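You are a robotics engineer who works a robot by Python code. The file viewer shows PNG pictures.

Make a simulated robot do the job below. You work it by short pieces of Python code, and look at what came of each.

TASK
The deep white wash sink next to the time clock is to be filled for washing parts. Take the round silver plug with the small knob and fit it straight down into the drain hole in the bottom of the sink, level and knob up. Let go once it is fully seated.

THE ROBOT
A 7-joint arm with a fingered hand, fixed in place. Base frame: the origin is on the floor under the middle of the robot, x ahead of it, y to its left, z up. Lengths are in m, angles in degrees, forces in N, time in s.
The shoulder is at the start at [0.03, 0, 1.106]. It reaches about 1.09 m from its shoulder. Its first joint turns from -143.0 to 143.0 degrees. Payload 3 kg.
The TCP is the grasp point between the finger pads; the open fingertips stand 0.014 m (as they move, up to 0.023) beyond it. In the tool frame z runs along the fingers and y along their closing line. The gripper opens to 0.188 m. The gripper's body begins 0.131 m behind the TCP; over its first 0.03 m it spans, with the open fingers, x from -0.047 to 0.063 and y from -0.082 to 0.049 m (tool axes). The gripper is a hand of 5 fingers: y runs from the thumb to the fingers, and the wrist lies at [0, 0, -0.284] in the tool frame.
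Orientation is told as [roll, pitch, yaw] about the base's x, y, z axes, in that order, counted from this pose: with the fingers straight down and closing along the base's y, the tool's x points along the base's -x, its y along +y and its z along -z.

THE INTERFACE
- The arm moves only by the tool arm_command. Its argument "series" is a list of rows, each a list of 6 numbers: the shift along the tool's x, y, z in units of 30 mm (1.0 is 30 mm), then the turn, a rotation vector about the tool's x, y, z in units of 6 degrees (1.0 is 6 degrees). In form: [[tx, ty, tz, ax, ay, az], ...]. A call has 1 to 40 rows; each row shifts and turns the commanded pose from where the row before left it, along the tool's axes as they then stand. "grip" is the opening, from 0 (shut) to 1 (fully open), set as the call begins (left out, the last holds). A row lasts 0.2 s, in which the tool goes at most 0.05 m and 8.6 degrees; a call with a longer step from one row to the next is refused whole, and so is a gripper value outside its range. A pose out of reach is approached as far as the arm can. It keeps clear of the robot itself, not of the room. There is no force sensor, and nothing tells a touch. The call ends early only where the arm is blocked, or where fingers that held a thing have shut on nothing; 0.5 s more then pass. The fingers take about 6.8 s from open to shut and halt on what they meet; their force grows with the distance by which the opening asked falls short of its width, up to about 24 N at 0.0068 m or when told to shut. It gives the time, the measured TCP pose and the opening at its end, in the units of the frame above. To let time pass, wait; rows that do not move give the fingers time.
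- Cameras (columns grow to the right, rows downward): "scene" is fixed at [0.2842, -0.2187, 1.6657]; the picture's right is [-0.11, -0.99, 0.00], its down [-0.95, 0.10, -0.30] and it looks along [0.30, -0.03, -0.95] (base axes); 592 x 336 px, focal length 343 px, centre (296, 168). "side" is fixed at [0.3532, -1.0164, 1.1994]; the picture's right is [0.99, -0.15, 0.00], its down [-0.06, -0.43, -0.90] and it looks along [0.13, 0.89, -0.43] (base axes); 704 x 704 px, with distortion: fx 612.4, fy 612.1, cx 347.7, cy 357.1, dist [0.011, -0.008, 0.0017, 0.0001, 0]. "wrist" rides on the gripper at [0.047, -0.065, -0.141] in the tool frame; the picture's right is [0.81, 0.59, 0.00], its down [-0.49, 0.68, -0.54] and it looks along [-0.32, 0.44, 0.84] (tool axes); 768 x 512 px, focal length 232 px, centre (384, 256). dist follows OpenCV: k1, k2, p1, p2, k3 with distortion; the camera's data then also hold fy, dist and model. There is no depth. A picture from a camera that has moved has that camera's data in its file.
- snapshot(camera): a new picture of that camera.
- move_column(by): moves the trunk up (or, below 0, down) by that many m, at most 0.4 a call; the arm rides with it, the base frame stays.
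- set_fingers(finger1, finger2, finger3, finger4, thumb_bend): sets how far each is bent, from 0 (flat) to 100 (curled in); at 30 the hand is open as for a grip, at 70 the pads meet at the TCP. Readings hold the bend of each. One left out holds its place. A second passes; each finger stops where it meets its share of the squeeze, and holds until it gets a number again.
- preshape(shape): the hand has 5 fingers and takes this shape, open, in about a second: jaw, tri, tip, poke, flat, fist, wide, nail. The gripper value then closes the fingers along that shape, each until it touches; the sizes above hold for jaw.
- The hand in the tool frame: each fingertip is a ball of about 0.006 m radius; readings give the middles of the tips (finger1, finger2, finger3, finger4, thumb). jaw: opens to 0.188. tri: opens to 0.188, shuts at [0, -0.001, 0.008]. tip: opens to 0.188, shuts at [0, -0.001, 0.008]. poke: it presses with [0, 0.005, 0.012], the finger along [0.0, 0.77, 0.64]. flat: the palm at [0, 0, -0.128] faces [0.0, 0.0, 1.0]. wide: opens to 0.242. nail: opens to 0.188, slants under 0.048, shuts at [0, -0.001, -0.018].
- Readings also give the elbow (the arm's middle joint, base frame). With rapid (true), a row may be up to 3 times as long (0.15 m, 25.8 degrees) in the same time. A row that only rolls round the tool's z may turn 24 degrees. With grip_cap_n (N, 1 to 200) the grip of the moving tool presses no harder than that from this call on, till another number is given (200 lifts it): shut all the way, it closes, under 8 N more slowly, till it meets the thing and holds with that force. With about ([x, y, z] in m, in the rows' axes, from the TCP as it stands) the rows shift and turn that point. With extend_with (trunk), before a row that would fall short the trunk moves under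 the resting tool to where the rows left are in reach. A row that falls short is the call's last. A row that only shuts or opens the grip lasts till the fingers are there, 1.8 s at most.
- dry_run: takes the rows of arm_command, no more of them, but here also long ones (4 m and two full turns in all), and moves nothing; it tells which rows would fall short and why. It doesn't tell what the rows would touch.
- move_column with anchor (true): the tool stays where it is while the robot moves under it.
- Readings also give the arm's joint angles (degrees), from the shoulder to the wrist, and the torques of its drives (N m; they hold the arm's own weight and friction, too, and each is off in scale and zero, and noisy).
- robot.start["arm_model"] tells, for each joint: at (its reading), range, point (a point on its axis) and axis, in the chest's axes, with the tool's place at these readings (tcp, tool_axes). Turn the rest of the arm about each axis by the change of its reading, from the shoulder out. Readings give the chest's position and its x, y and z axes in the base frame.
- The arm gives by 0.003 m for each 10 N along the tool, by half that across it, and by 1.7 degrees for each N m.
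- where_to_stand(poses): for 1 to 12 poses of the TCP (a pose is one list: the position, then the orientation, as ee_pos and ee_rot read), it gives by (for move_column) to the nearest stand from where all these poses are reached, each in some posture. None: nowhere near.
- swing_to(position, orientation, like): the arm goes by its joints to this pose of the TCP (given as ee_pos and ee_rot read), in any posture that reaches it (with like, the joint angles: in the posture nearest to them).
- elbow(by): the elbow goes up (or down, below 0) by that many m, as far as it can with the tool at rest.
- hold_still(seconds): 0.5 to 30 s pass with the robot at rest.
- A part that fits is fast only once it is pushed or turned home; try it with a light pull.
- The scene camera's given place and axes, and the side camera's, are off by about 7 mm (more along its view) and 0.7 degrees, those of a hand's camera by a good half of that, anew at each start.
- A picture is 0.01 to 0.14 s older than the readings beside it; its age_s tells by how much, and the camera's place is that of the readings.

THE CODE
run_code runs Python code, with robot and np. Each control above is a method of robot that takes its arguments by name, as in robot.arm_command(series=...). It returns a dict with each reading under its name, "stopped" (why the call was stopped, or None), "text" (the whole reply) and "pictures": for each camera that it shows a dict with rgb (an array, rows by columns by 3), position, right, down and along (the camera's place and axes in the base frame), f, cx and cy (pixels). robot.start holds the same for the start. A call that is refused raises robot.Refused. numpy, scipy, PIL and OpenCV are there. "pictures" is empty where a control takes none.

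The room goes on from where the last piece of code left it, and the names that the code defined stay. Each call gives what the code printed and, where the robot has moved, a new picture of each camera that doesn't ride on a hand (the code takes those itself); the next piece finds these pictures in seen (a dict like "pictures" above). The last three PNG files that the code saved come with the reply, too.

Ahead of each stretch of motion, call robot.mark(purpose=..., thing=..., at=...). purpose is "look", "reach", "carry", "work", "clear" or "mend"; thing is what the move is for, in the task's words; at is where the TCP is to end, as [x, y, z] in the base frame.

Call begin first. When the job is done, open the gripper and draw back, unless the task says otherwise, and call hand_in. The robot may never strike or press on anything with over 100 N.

Request:
begin()

```text
The code runs in /workdir/runs/start0.
t: 0.0
ee_pos: [0.5516, -0.0659, 1.0733]
ee_rot: [-0.1, -0.1, 0.0]
finger_gap: 0.1879
shape: jaw
bend: [30.0, 30.0, 30.0, 30.0, 30.0]
fingertips: [[0.0952, -0.0315, 0.0076], [0.0588, 0.0813, 0.0089], [-0.0589, 0.0811, 0.0079], [-0.0952, -0.031, 0.0081], [0.0002, -0.0999, 0.0087]]
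joint angles: [45.8, 13.6, -26.5, 10.3, 37.5, 28.3, -98.7]
joint torques: [-0.03, -10.6, 7.32, -3.56, 0.05, 0.07, 0.01]
elbow: [0.3607, -0.0344, 1.4544]
trunk travel left (down, up): [-0.214, 0.276]
chest position: [0.0, -0.0002, 1.191]
chest axes: [[1.0, 0.0004, 0.0], [-0.0004, 1.0, 0.0], [0.0, 0.0, 1.0]]
at 0 s; pictures: scene, side
```

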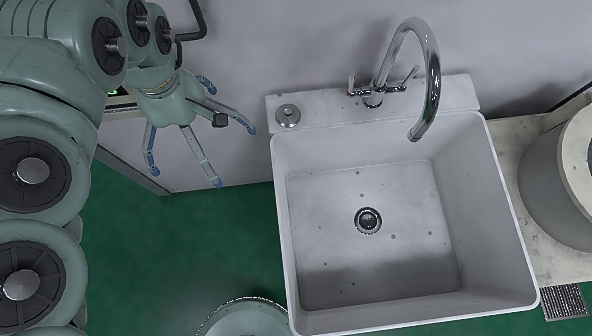

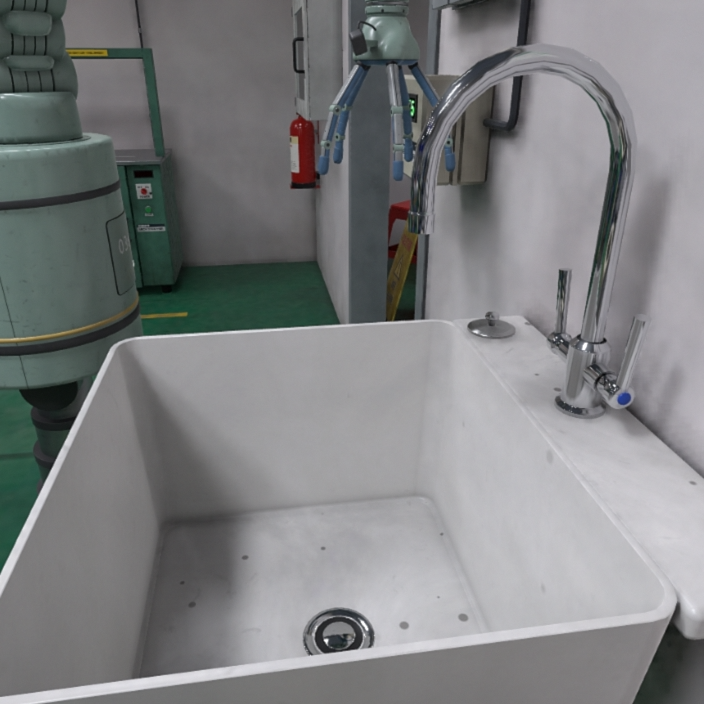

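```python
import cv2, json
from PIL import Image
print(robot.start.keys())
print(robot.start['arm_model'])
P={}
for c in ['scene','side','wrist']:
    r=robot.snapshot(camera=c)
    P[c]=r['pictures'][c]
    print(c,{k:v for k,v in P[c].items() if k!='rgb'})
def crop(im,box,s,name):
    x0,y0,x1,y1=box
    a=cv2.resize(im[y0:y1,x0:x1],None,fx=s,fy=s,interpolation=cv2.INTER_CUBIC)
    if name: Image.fromarray(a).save(name)
    return a
Image.fromarray(P['wrist']['rgb']).save('w.png')
a=crop(P['scene']['rgb'],(268,96,308,136),14,None)
b=crop(P['side']['rgb'],(462,296,518,352),10,None)
Image.fromarray(np.hstack([a,b])).save('plug.png')
a=crop(P['scene']['rgb'],(348,200,388,240),16,None)
b=crop(P['side']['rgb'],(299,592,379,672),8,None)
Image.fromarray(np.hstack([a,b])).save('drain.png')
```

```text
dict_keys(['stopped', 'text', 't', 'ee_pos', 'ee_rot', 'finger_gap', 'shape', 'bend', 'fingertips', 'joint angles', 'joint torques', 'elbow', 'trunk travel left (down, up)', 'chest position', 'chest axes', 'pictures', 'arm_model'])
{'at': [45.81, 13.55, -26.54, 10.3, 37.45, 28.35, -98.66], 'range': [[-141.0, 141.0], [-24.0, 37.0], [-36.0, 36.0], [-17.0, 37.0], [-164.0, 164.0], [-39.0, 39.0], [-172.0, 172.0]], 'point': [[0.03, 0.0, -0.085], [0.0591, -0.03, 0.1129], [0.1307, -0.0648, 0.2], [0.3579, -0.0359, 0.2631], [0.4176, -0.045, 0.2579], [0.5516, -0.0655, 0.1665], [0.5517, -0.0656, 0.1065]], 'axis': [[0.0, 0.0, -1.0], [2.1513, 2.0909, 0.0], [1.0575, -1.088, -1.303], [0.2714, 3.1689, -2.4257], [0.9849, -0.1503, -0.0861], [0.4523, 2.9657, -0.0023], [0.0002, -0.0008, -1.0]], 'slides': [False, False, False, False, False, False, False], 'tcp': [0.5517, -0.0657, -0.1174], 'tool_axes': [[-1.0, 0.0002, -0.0002], [0.0002, 1.0, -0.0008], [0.0002, -0.0008, -1.0]]}
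scene {'position': array([ 0.2842, -0.2187,  1.6657]), 'right': array([-0.1095, -0.994 ,  0.    ]), 'down': array([-0.9473,  0.1044, -0.303 ]), 'along': array([ 0.3011, -0.0332, -0.953 ]), 'f': 343.4, 'cx': 296.0, 'cy': 168.0, 'age_s': 0.028}
side {'position': array([ 0.3532, -1.0164,  1.1994]), 'right': array([ 0.9893, -0.1457,  0.    ]), 'down': array([-0.0632, -0.4292, -0.901 ]), 'along': array([ 0.1312,  0.8914, -0.4338]), 'f': 612.4, 'cx': 347.7, 'cy': 357.1, 'fy': 612.1, 'dist': array([ 0.011 , -0.008 ,  0.0017,  0.0001,  0.    ]), 'model': 'radial', 'age_s': 0.031}
wrist {'position': array([ 0.5061, -0.1308,  1.2128]), 'right': array([-0.8094,  0.5873, -0.0013]), 'down': array([0.4917, 0.6789, 0.5453]), 'along': array([ 0.3212,  0.4407, -0.8382]), 'f': 232.3, 'cx': 384.0, 'cy': 256.0, 'age_s': 0.055}
at 0 s; pictures: w.png, plug.png, drain.png
```

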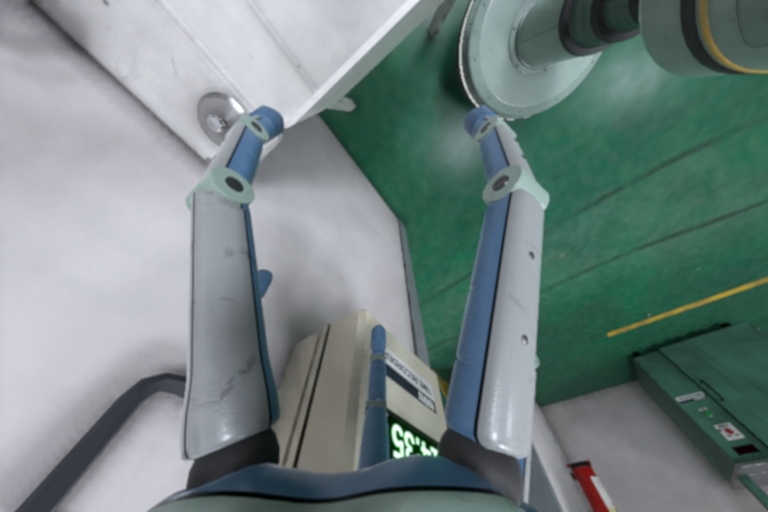

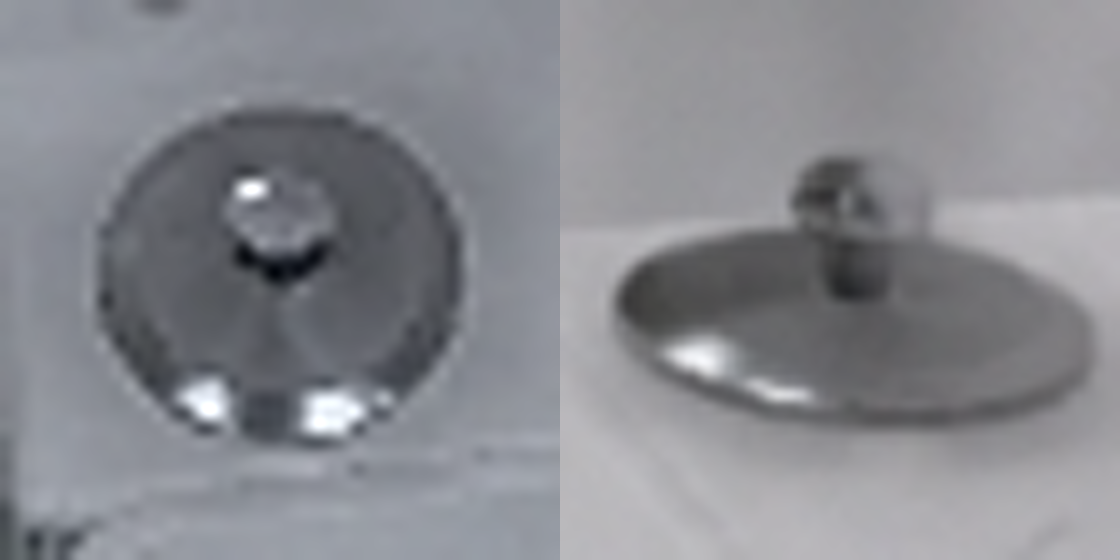

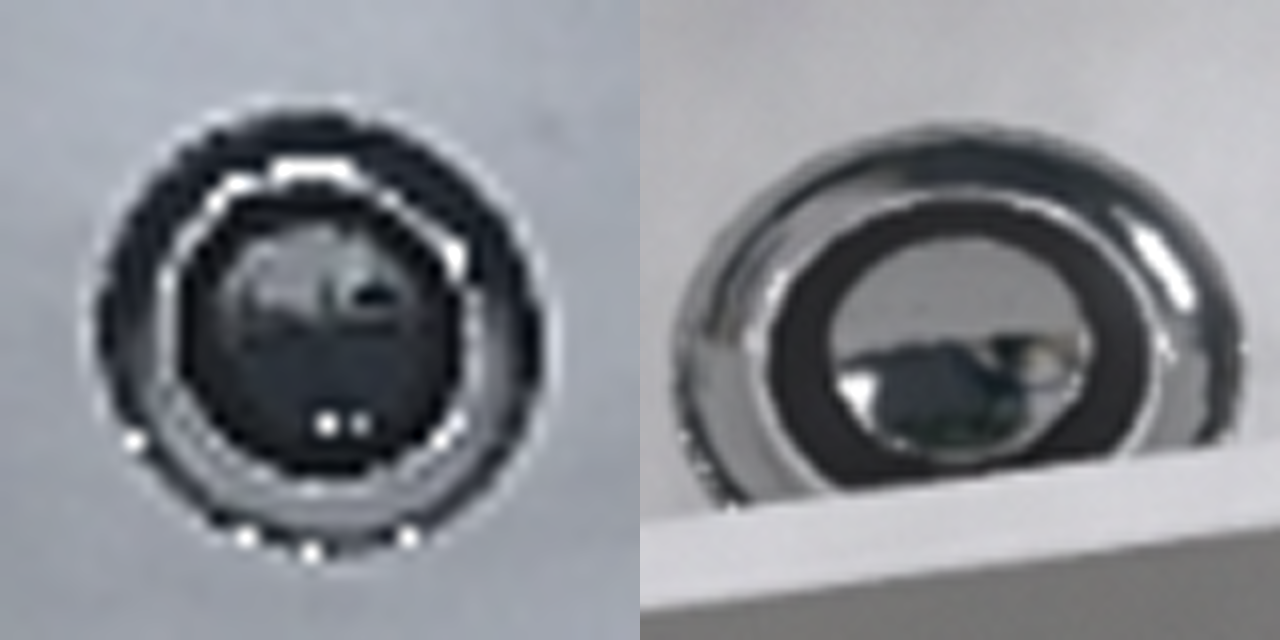

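```python
def ray(p,u,v):
    if 'dist' in p:
        K=np.array([[p['f'],0,p['cx']],[0,p['fy'],p['cy']],[0,0,1]])
        x,y=cv2.undistortPoints(np.array([[[u,v]]],float),K,np.array(p['dist']))[0,0]
    else:
        x=(u-p['cx'])/p['f'];y=(v-p['cy'])/p['f']
    d=p['along']+x*p['right']+y*p['down']
    return np.array(p['position']),d/np.linalg.norm(d)
def tri(*obs):
    A=np.zeros((3,3));b=np.zeros(3);R=[]
    for p,u,v in obs:
        o,d=ray(p,u,v);M=np.eye(3)-np.outer(d,d);A+=M;b+=M@o;R.append((o,M))
    X=np.linalg.solve(A,b)
    return X,[float(np.linalg.norm(M@(X-o))) for o,M in R]
def proj(p,X):
    d=np.array(X)-p['position'];z=d@p['along'];x=d@p['right']/z;y=d@p['down']/z
    if 'dist' in p:
        k1,k2,p1,p2,k3=p['dist'];r2=x*x+y*y;k=1+k1*r2+k2*r2*r2
        x,y=x*k+2*p1*x*y+p2*(r2+2*x*x),y*k+p1*(r2+2*y*y)+2*p2*x*y
    return np.array([p['cx']+p['f']*x,p['cy']+p.get('fy',p['f'])*y]).T
def onz(p,u,v,z):
    o,d=ray(p,u,v);return o+d*(z-o[2])/d[2]
np.set_printoptions(precision=4,suppress=True)
sc,sd,w0=P['scene'],P['side'],P['wrist']
print('knob',tri((sc,268+279/14,96+212/14),(sd,462+(860-560)/10,296+197/10)))
print('disc',tri((sc,268+281/14,96+275/14),(sd,462+(858-560)/10,296+325/10)))
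print('drain',tri((sc,348+320/16,200+333/16),(sd,299+(958-640)/8,592+365/8)))
print('cornerFL',tri((sc,273,135),(sd,453,321)))
print('cornerNL',tri((sc,292,337),(sd,113,341)))
print('cornerFR',tri((sc,482,112),(sd,677,607)))
print('spout',tri((sc,413,138),(sd,421,232)))
print('tapbase',tri((sc,372,102),(sd,580,405)))
a=crop(w0['rgb'],(180,75,270,165),9,'w.png')
crop(sc['rgb'],(230,0,592,336),3,'sc.png')
crop(sd['rgb'],(290,0,704,440),2.5,'sd.png')
```

```text
knob (array([ 0.6809, -0.2414,  0.8755]), [0.0057388626498063615, 0.005738862649806371])
disc (array([ 0.6808, -0.2414,  0.8548]), [0.003714639559503043, 0.00371463955950313])
drain (array([ 0.4274, -0.4724,  0.5414]), [0.005714021064480223, 0.005714021064480243])
cornerFL (array([ 0.6348, -0.1979,  0.8506]), [0.0017033420239570103, 0.0017033420239571597])
cornerNL (array([ 0.1533, -0.1984,  0.8491]), [0.009615024126377394, 0.009615024126377384])
cornerFR (array([ 0.6322, -0.7418,  0.8577]), [0.006035181535510915, 0.0060351815355110285])
spout (array([ 0.507 , -0.4672,  1.0584]), [0.004113520131282552, 0.0041135201312822245])
tapbase (array([ 0.6984, -0.4658,  0.8544]), [0.001748788472671767, 0.0017487884726721666])
at 0 s; pictures: w.png, sc.png, sd.png
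```

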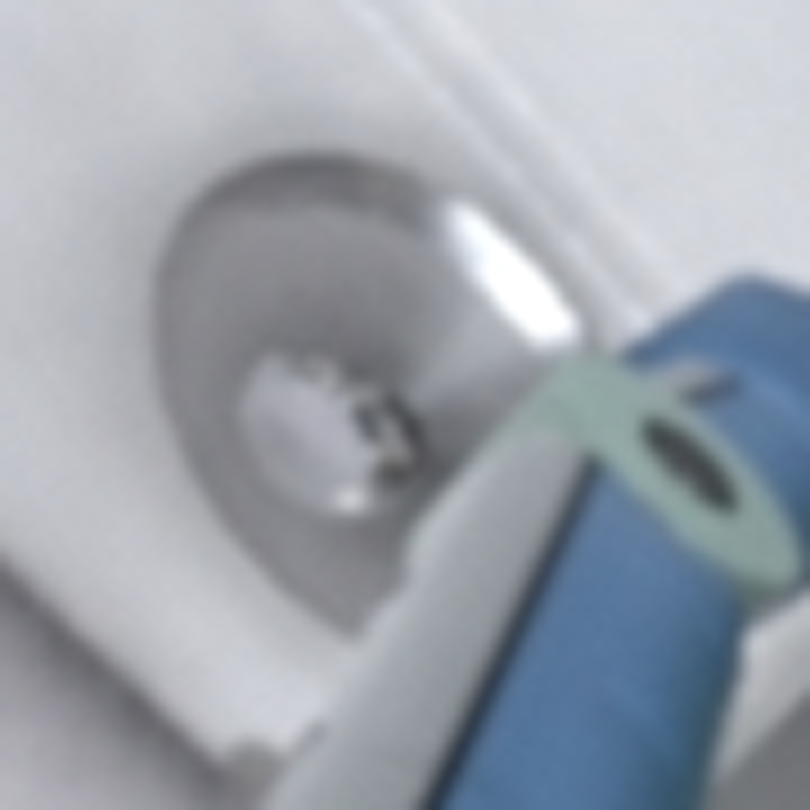

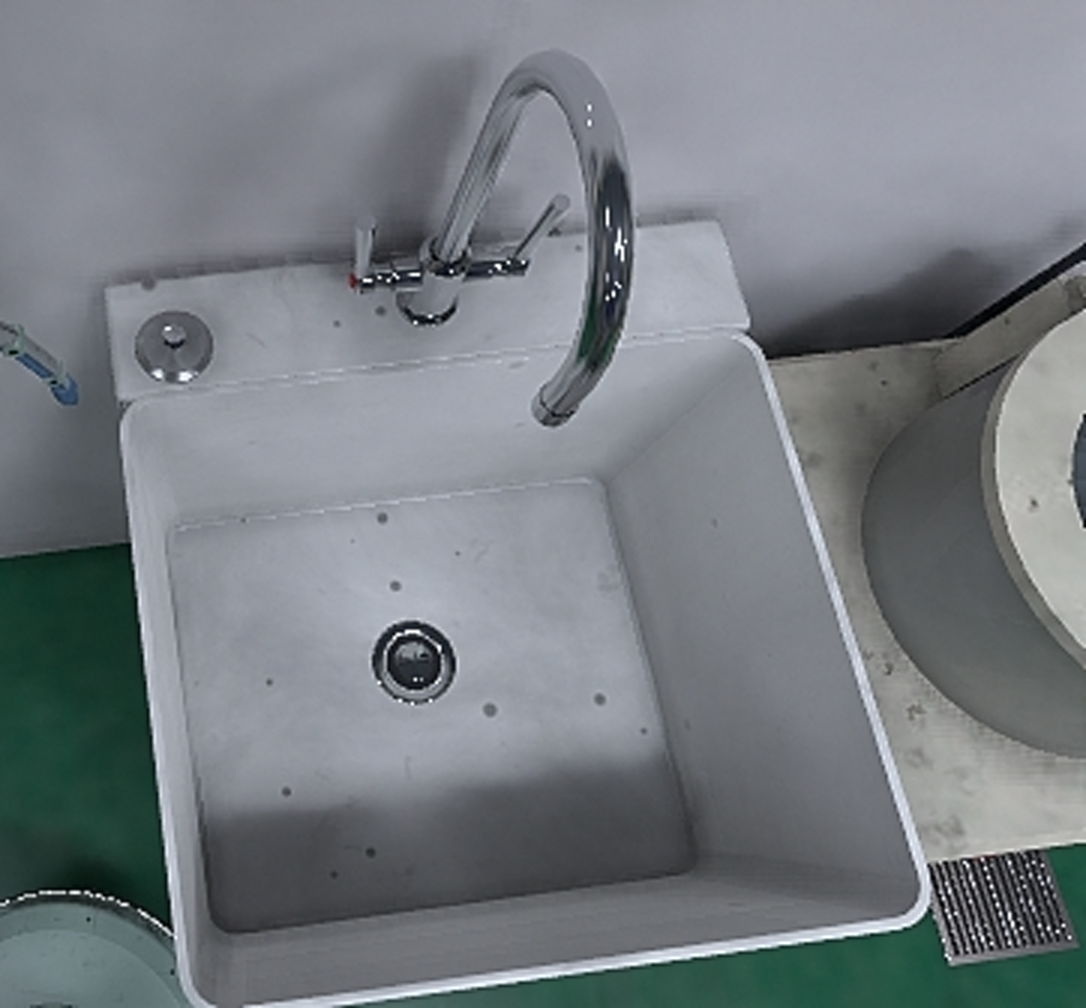

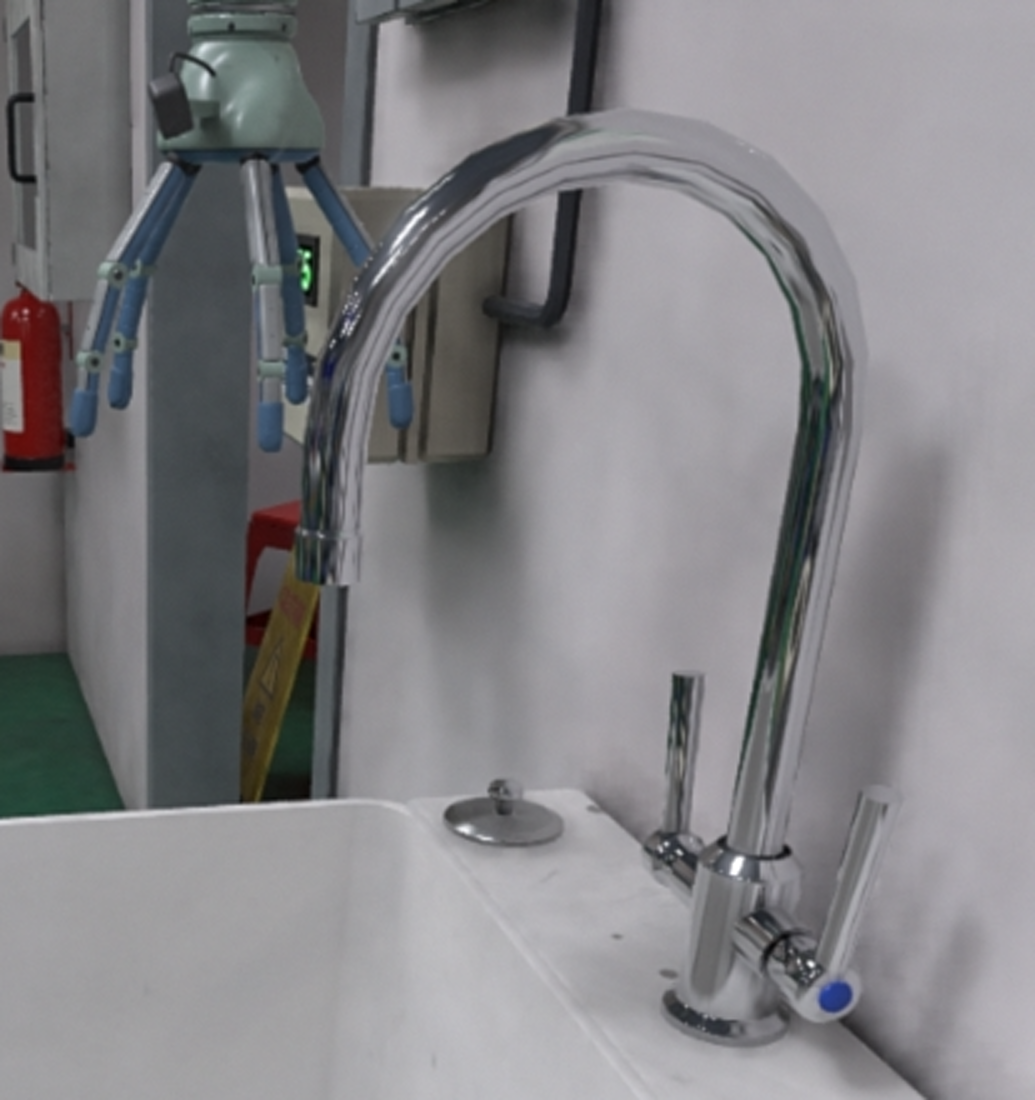

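```python
from scipy.spatial.transform import Rotation as Rot
R0=np.diag([-1.,1,-1])
def Rof(rpy): return Rot.from_euler('xyz',rpy,degrees=True).as_matrix()@R0
st=robot.start
Rt=Rof(st['ee_rot']);tips=np.array(st['ee_pos'])+np.array(st['fingertips'])@Rt.T
print(tips)
def overlay(p,pts,box,s,name=None,r=3):
    a=crop(p['rgb'],box,s,None).copy()
    for X in pts:
        u,v=proj(p,X);cv2.circle(a,(int(round((u-box[0])*s)),int(round((v-box[1])*s))),r,(255,0,0),-1)
    if name: Image.fromarray(a).save(name)
    return a
am=st['arm_model'];ch=np.array(st['chest position'])
jp=[ch+np.array(q) for q in am['point']]
overlay(sc,list(tips)+jp[1:],(0,0,280,336),4,'sc.png')
overlay(sd,list(tips)+jp[1:],(300,0,480,200),5,'sd.png')
overlay(w0,tips,(150,60,560,420),2.5,'w.png')
print('ledge back L',tri((sc,265.3,95.5),(sd,523,316)))
print('ledge back R',onz(sc,470,73.7,0.85))
print('lever L top',tri((sc,352,72.5),(sd,565,270)))
print('lever R top',tri((sc,417,67),(sd,642,317)))
print('pipe bend',tri((sc,203,34),(sd,511,126),(w0,155,383)))
print('knob3',tri((sc,268+279/14,96+212/14),(sd,462+(860-560)/10,296+197/10),(w0,180+325/9,75+435/9)))
for yaw in [0,-30,-60,30]:
    print(yaw,robot.where_to_stand(poses=[[0.681,-0.241,0.875,0,0,yaw],[0.681,-0.241,0.95,0,0,yaw],[0.45,-0.33,0.9,0,0,yaw],[0.427,-0.472,0.65,0,0,yaw],[0.427,-0.472,0.55,0,0,yaw]])['text'])
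```

```text
[[ 0.4564 -0.0974  1.0656]
 [ 0.4928  0.0154  1.0642]
 [ 0.6105  0.0152  1.0654]
 [ 0.6468 -0.0969  1.0654]
 [ 0.5514 -0.1658  1.0648]]
ledge back L (array([ 0.7507, -0.1873,  0.8483]), [0.0028130788360679125, 0.0028130788360678917])
ledge back R [ 0.7585 -0.7491  0.85  ]
lever L top (array([ 0.7009, -0.3903,  0.9905]), [0.007132860259131415, 0.007132860259131672])
lever R top (array([ 0.7007, -0.539 ,  0.9915]), [0.005180333775527237, 0.005180333775527294])
pipe bend (array([ 0.7391, -0.0908,  1.1188]), [0.003020923439157181, 0.006155971283851189, 0.0033259551128502073])
knob3 (array([ 0.6838, -0.24  ,  0.8757]), [0.003795126941148312, 0.00815718497803656, 0.0051549790191225174])
0 by: None
-30 by: None
-60 by: None
30 by: None
at 0 s; pictures: scene, side, sc.png, sd.png, w.png
```

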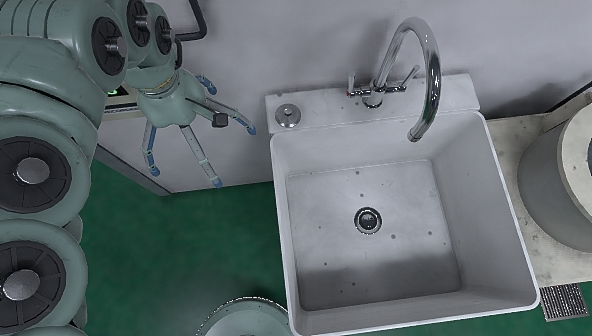

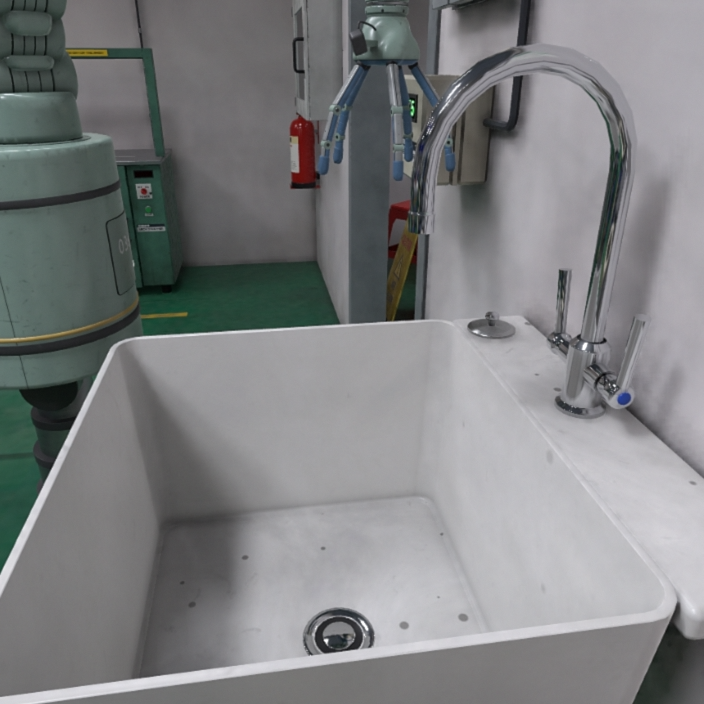

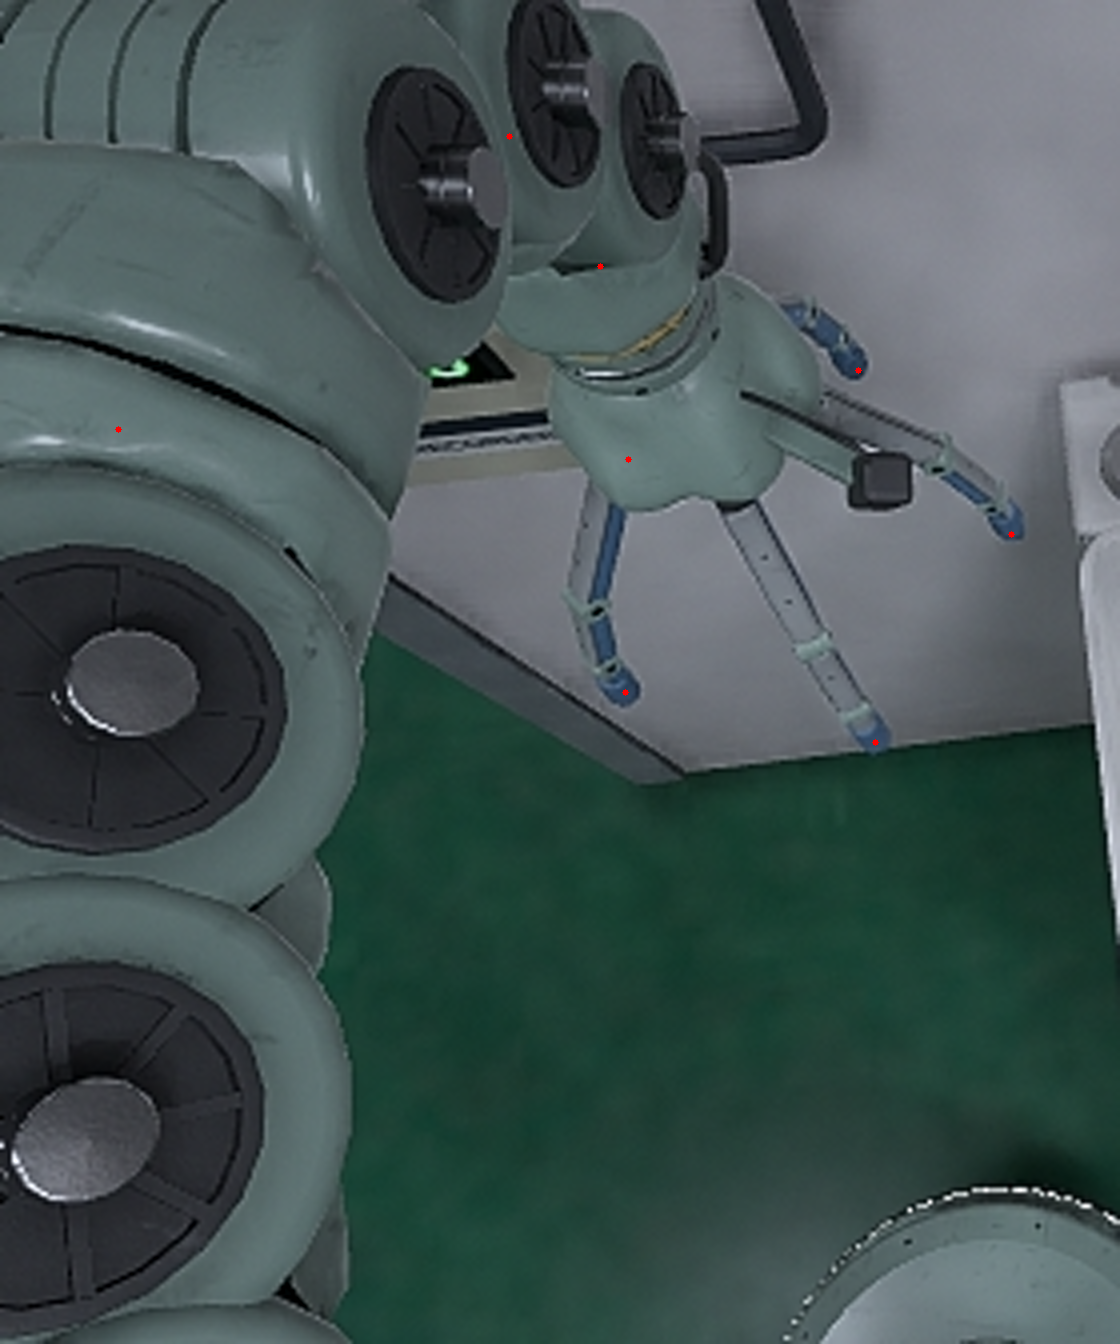

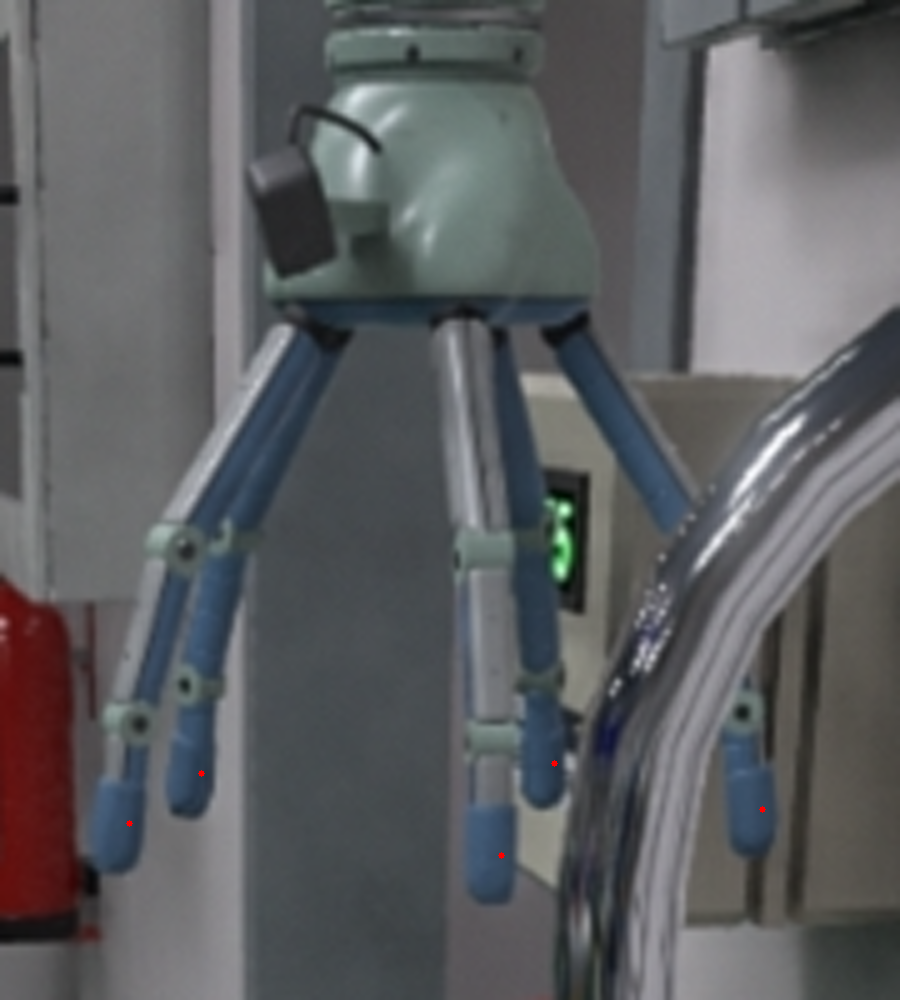

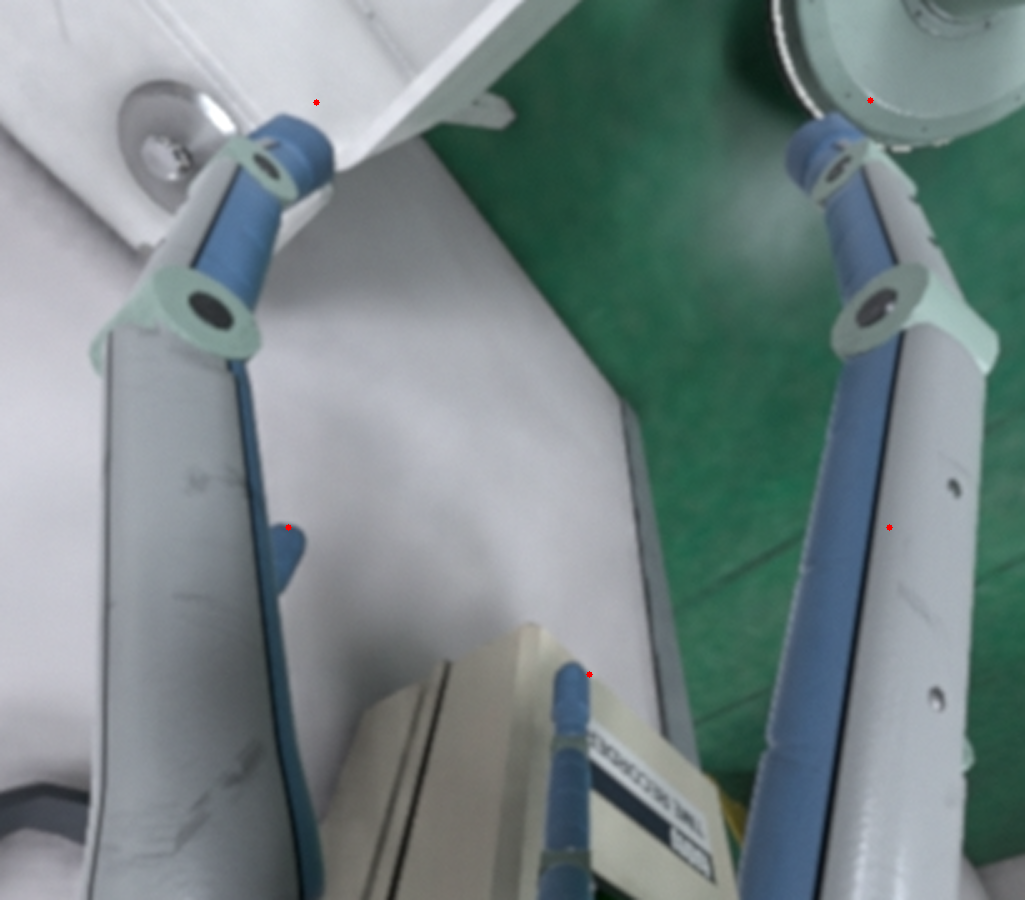

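```python
for q in [[0.681,-0.241,0.875],[0.681,-0.241,0.95],[0.55,-0.3,0.92],[0.45,-0.33,0.9],[0.43,-0.35,0.75],[0.427,-0.472,0.65],[0.427,-0.472,0.6],[0.427,-0.472,0.57],[0.427,-0.472,0.55]]:
    print(q,robot.where_to_stand(poses=[q+[0,0,0]])['text'])
def rows_to(p0,Ra,p1,Rb,n):
    # n equal rows from pose (p0,Ra) to (p1,Rb), straight in the base frame
    rv=Rot.from_matrix(Ra.T@Rb).as_rotvec()/n;rows=[];R=Ra.copy();d=(np.array(p1)-np.array(p0))/n
    for i in range(n):
        rows.append(list(R.T@d/0.03)+list(np.degrees(rv)/6));R=R@Rot.from_rotvec(rv).as_matrix()
    return rows
p0=np.array(st['ee_pos'])
W=[[0.681,-0.241,0.95],[0.681,-0.241,0.875],[0.681,-0.241,0.93],[0.45,-0.33,0.9],[0.43,-0.35,0.75],[0.427,-0.472,0.65],[0.427,-0.472,0.56]]
rows=[];R=Rt;p=p0
for q in W:
    rows+=rows_to(p,R,q,R0,1);p=np.array(q);R=R0
r=robot.dry_run(series=rows);print(r)
```

```text
[0.681, -0.241, 0.875] by: None
[0.681, -0.241, 0.95] by: None
[0.55, -0.3, 0.92] by: 0.0
[0.45, -0.33, 0.9] by: 0.0
[0.43, -0.35, 0.75] by: 0.0
[0.427, -0.472, 0.65] by: -0.1
[0.427, -0.472, 0.6] by: -0.2
[0.427, -0.472, 0.57] by: -0.2
[0.427, -0.472, 0.55] by: -0.2
{'stopped': None, 'text': "would fall short: row 1, 2, 3, 4, 6, 7 (row 1: the arm can't take that pose from this posture; short by 0.064 m and 0.0 degrees; the last pose is in reach with the trunk moved by -0.15 m; with extend_with the robot looks for a place from which the rows are in reach)\nfingertips at the last pose, as now bent (base frame): [[0.331, -0.502, 0.552], [0.367, -0.39, 0.552], [0.485, -0.39, 0.552], [0.521, -0.502, 0.552], [0.426, -0.571, 0.552]]", 'would fall short': "row 1, 2, 3, 4, 6, 7 (row 1: the arm can't take that pose from this posture; short by 0.064 m and 0.0 degrees; the last pose is in reach with the trunk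 moved by -0.15 m; with extend_with the robot looks for a place from which the rows are in reach)", 'fingertips at the last pose, as now bent (base frame)': [[0.331, -0.502, 0.552], [0.367, -0.39, 0.552], [0.485, -0.39, 0.552], [0.521, -0.502, 0.552], [0.426, -0.571, 0.552]], 'pictures': {}}
at 0 s; pictures: scene, side
```

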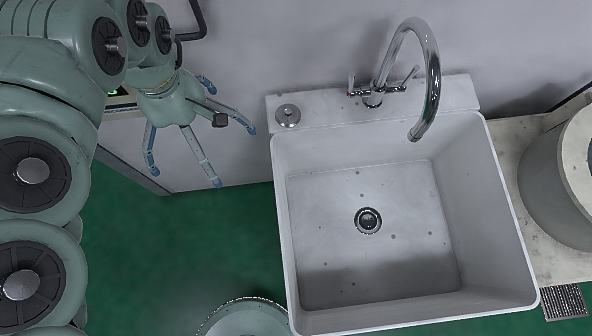

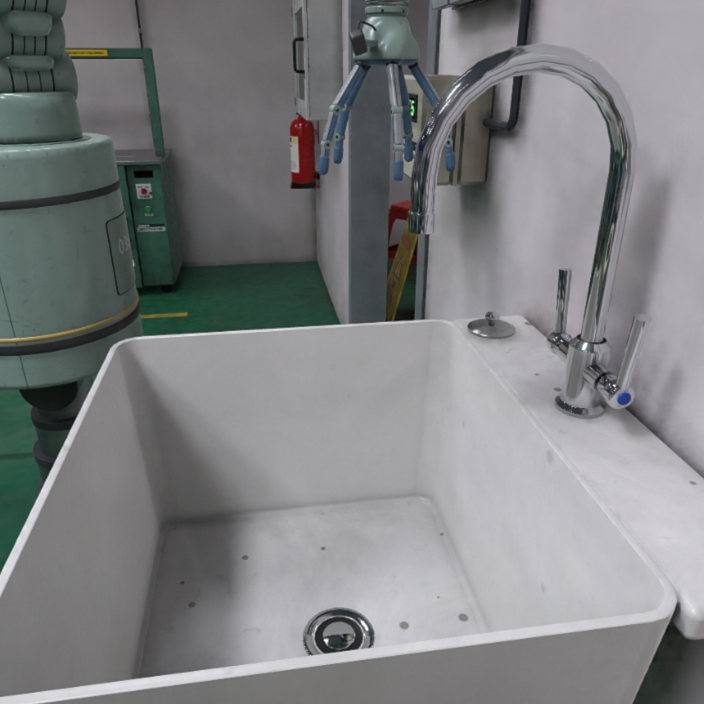

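```python
def Rlean(az,tilt,yaw):
    # fingers lean outward toward azimuth az by tilt; yaw about vertical before lean
    a=np.radians(az);ax=np.array([np.sin(a),-np.cos(a),0])
    return Rot.from_rotvec(ax*np.radians(tilt)).as_matrix()@Rof([0,0,yaw])
def rpy(R): return Rot.from_matrix(R@R0.T).as_euler('xyz',degrees=True)
print(Rlean(-20,15,0)[:,2])
for tilt in [4,6,8,10,12,15,20]:
    R=Rlean(-20,tilt,0)
    out=[]
    for q in [[0.682,-0.241,0.872],[0.682,-0.241,0.92]]:
        out.append(robot.where_to_stand(poses=[q+list(rpy(R))])['text'])
    rows=rows_to(p0,Rt,[0.675,-0.238,0.93],R,1)+rows_to([0.675,-0.238,0.93],R,[0.682,-0.241,0.872],R,1)
    print(tilt,out,robot.dry_run(series=rows)['text'].split('\n')[0][:260])
```

```text
[ 0.2432 -0.0885 -0.9659]
4 ['by: None', 'by: None'] would fall short: row 1, 2 (row 1: the arm can't take that pose from this posture; short by 0.022 m and 0.0 degrees; no clear posture reaches the last pose from here; it does with the tool turned by [-15.0, 0.0, -1.0] degrees about the base axes; with extend_w
6 ['by: None', 'by: None'] would fall short: row 2 (row 2: the arm can't take that pose from this posture; short by 0.049 m and 0.0 degrees; no clear posture reaches the last pose from here; it does with the tool turned by [-15.0, 0.0, -1.0] degrees about the base axes; with extend_with
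8 ['by: 0.0', 'by: 0.0'] every row is in reach
10 ['by: 0.0', 'by: 0.1'] every row is in reach
12 ['by: 0.0', 'by: 0.0'] every row is in reach
15 ['by: 0.0', 'by: 0.0'] every row is in reach
20 ['by: 0.0', 'by: 0.0'] every row is in reach
at 0 s; pictures: scene, side
```

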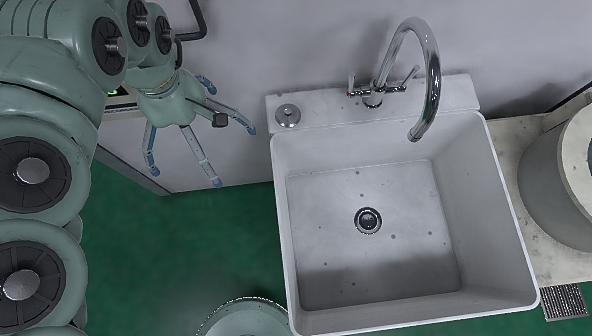

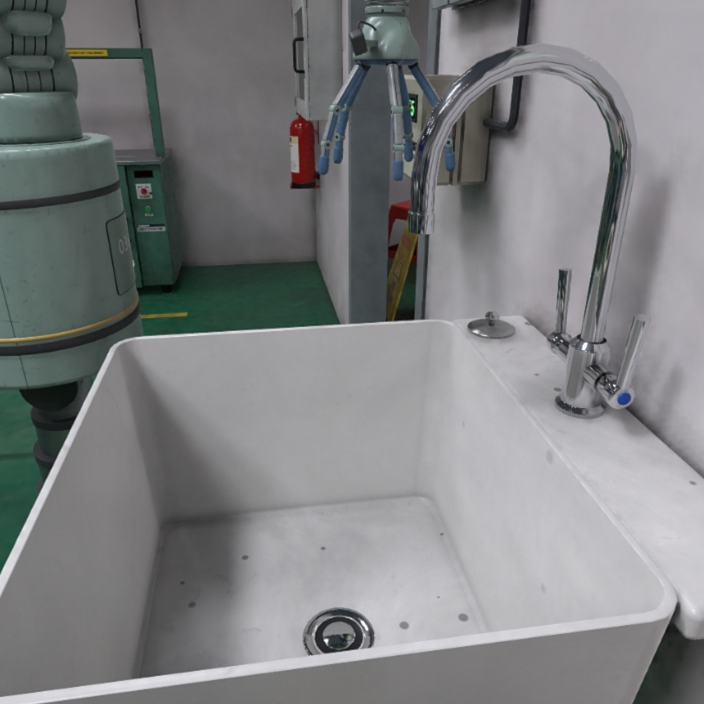

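```python
for az,yaw in [(-20,0),(-35,-15),(-50,-30)]:
  for tilt in [10]:
    R=Rlean(az,tilt,yaw)
    print(az,tilt,robot.where_to_stand(poses=[[0.427,-0.472,z]+list(rpy(R)) for z in (0.54,0.6,0.7)])['text'])
Rg=Rlean(-20,10,0)
for tilt in [9,10,11]:
    R=Rlean(-20,tilt,0);G=np.array([0.686,-0.241,0.885]);A=G-R[:,2]*0.06
    rows=rows_to(p0,Rt,A,R,10)+rows_to(A,R,G,R,4)+rows_to(G,R,G+[0,0,0.05],R,3)
    print(tilt,robot.dry_run(series=rows)['text'].split('\n')[0][:260])
def tiles(p,pts,h,s,name):
    T=[]
    for (u,v) in pts:
        x0,y0=int(round(u))-h,int(round(v))-h
        im=cv2.copyMakeBorder(p['rgb'],h*2,h*2,h*2,h*2,cv2.BORDER_REPLICATE)
        a=crop(im,(x0+2*h,y0+2*h,x0+4*h,y0+4*h),s,None).copy()
        cv2.putText(a,f'{x0},{y0}',(3,14),0,0.5,(255,255,0),1)
        cv2.circle(a,(int((u-x0)*s),int((v-y0)*s)),2,(255,0,0),-1);T.append(a)
    a=np.hstack(T)
    if name: Image.fromarray(a).save(name)
    return a
a=tiles(sc,[proj(sc,t) for t in tips],10,15,None)
b=tiles(sd,[proj(sd,t) for t in tips],15,10,None)
c=tiles(w0,[proj(w0,t) for t in tips],30,5,None)
Image.fromarray(np.vstack([a,b,c])).save('t.png')
```

```text
-20 10 by: -0.1
-35 10 by: -0.1
-50 10 by: -0.1
9 every row is in reach
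10 every row is in reach
11 every row is in reach
at 0 s; pictures: scene, side, t.png
```

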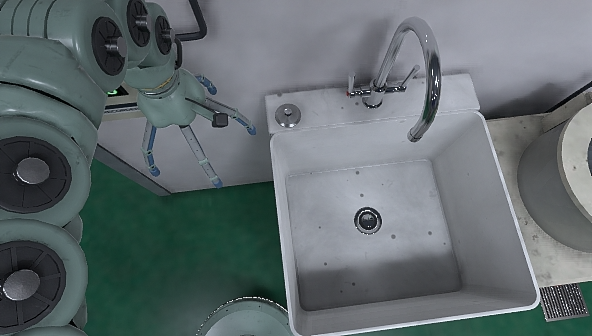

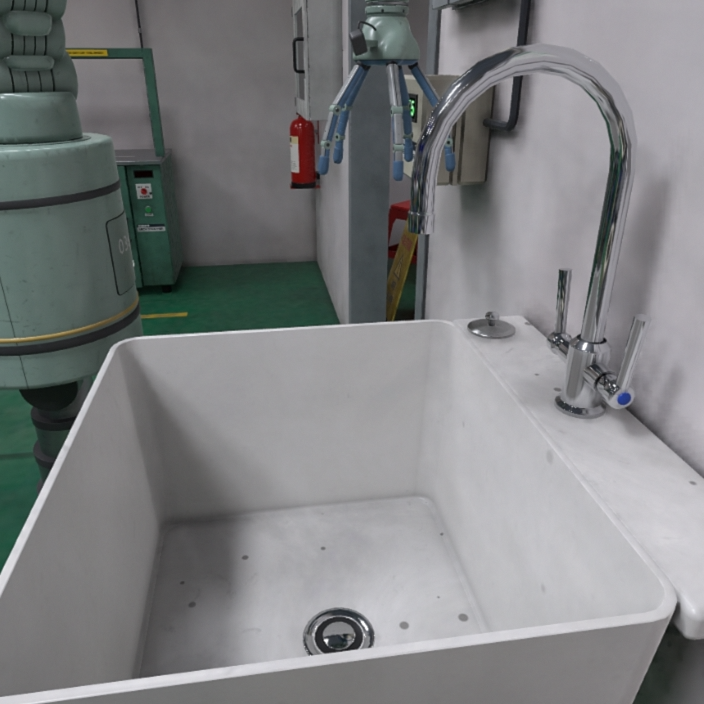

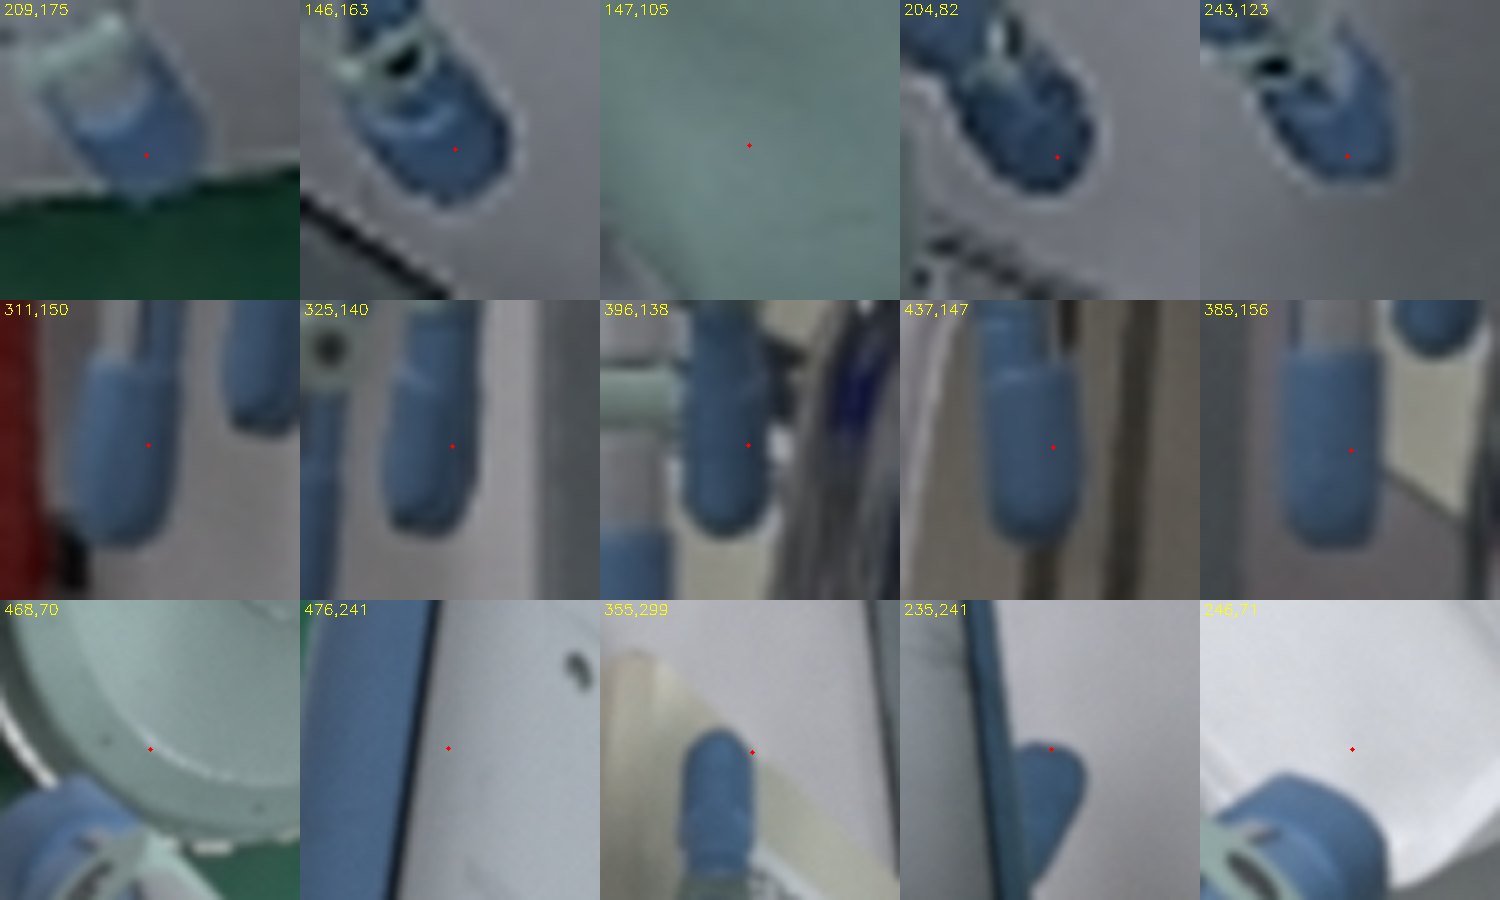

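```python
crop(sd['rgb'],(400,0,620,140),6,'sd.png')
def onx(p,u,v,x):
    o,d=ray(p,u,v);return o+d*(x-o[0])/d[0]
for uv in [(433,9),(450,8),(455,10),(490,0),(527,0),(487,182),(496,85)]: print(uv,onx(sd,*uv,0.755))
```

```text
(433, 9) [0.755  0.4538 1.3031]
(450, 8) [0.755  0.328  1.2963]
(455, 10) [0.755  0.2939 1.2905]
(490, 0) [0.755  0.1032 1.2922]
(527, 0) [ 0.755  -0.0506  1.2801]
(487, 182) [0.755  0.037  1.0105]
(496, 85) [0.755  0.0389 1.1659]
at 0 s; pictures: sd.png
```

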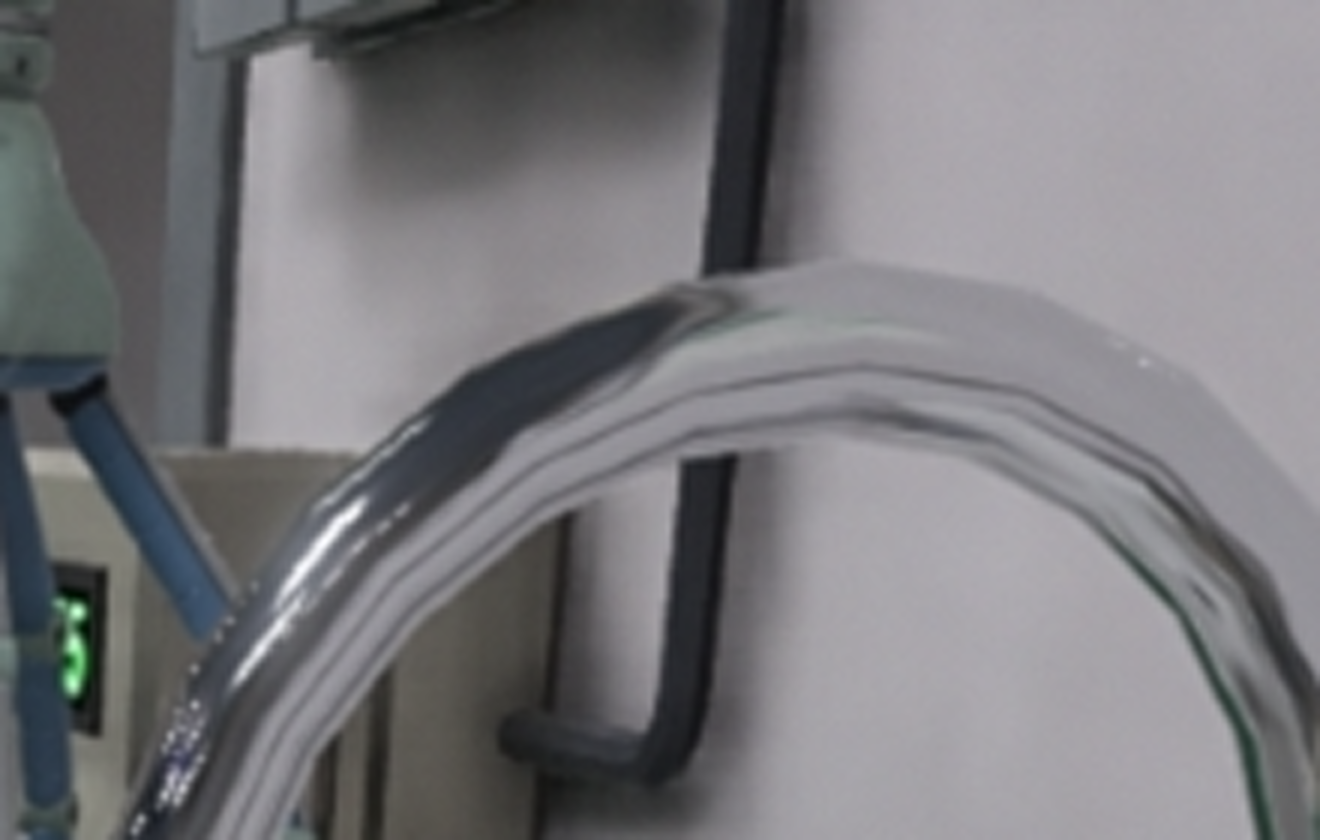

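```python
LOG=[]
def path_rows(poses,p,R):
    rows=[]
    for q,Rq in poses:
        rows.append([float(x) for x in list(R.T@(np.array(q)-p)/0.03)+list(np.degrees(Rot.from_matrix(R.T@Rq).as_rotvec())/6)]);p=np.array(q);R=Rq
    return rows
def line(p,R,q,Rq,n,ease=True):
    rv=Rot.from_matrix(R.T@Rq).as_rotvec();out=[]
    for i in range(1,n+1):
        s=i/n
        if ease: s=0.5*s+0.5*(3*s*s-2*s**3)
        out.append((np.array(p)+(np.array(q)-p)*s,R@Rot.from_rotvec(rv*s).as_matrix()))
    return out
cur=st
def pose(r=None):
    r=r or cur
    return np.array(r['ee_pos']),Rof(r['ee_rot'])
def snap():
    S={}
    for c in ['scene','side','wrist']:
        r=robot.snapshot(camera=c);S[c]=r['pictures'][c]
    S['r']=cur;LOG.append(S);return S
LOG.append(dict(P,r=st))
knob=np.array([0.683,-0.241,0.879])
A=knob-Rg[:,2]*0.065
robot.mark(purpose='reach',thing='round silver plug',at=[float(x) for x in A])
p,R=pose()
cur=robot.arm_command(series=path_rows(line(p,R,A,Rg,25),p,R),grip=0.24)
print(A,rpy(Rg));print(cur['text'])
S=snap()
Image.fromarray(S['wrist']['rgb']).save('w.png')
crop(S['side']['rgb'],(430,230,550,350),8,'sd.png');
```

```text
[ 0.6724 -0.2371  0.943 ] [-3.4512 -9.3913  0.2836]
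t: 5.5
ee_pos: [0.6722, -0.2355, 0.9429]
ee_rot: [-3.3, -9.1, 0.3]
finger_gap: 0.0439
shape: jaw
bend: [60.0, 61.0, 61.0, 60.0, 61.0]
fingertips: [[0.0272, -0.008, 0.0076], [0.0169, 0.0238, 0.0077], [-0.0175, 0.0238, 0.0081], [-0.027, -0.0095, 0.0084], [0.0003, -0.0283, 0.0085]]
joint angles: [44.4, 29.4, -16.4, -0.5, -0.4, 28.0, -101.5]
joint torques: [0.65, -15.44, 0.85, -5.17, -0.08, 0.01, 0.03]
elbow: [0.4213, -0.1787, 1.2905]
joints allow a turn about the tool's z of: [290.0, -70.0]
trunk travel left (down, up): [-0.214, 0.276]
chest position: [0.0001, -0.0001, 1.191]
chest axes: [[1.0, 0.0, -0.0001], [0.0, 1.0, -0.0001], [0.0001, 0.0001, 1.0]]
at 6 s; pictures: scene, side, w.png, sd.png
```

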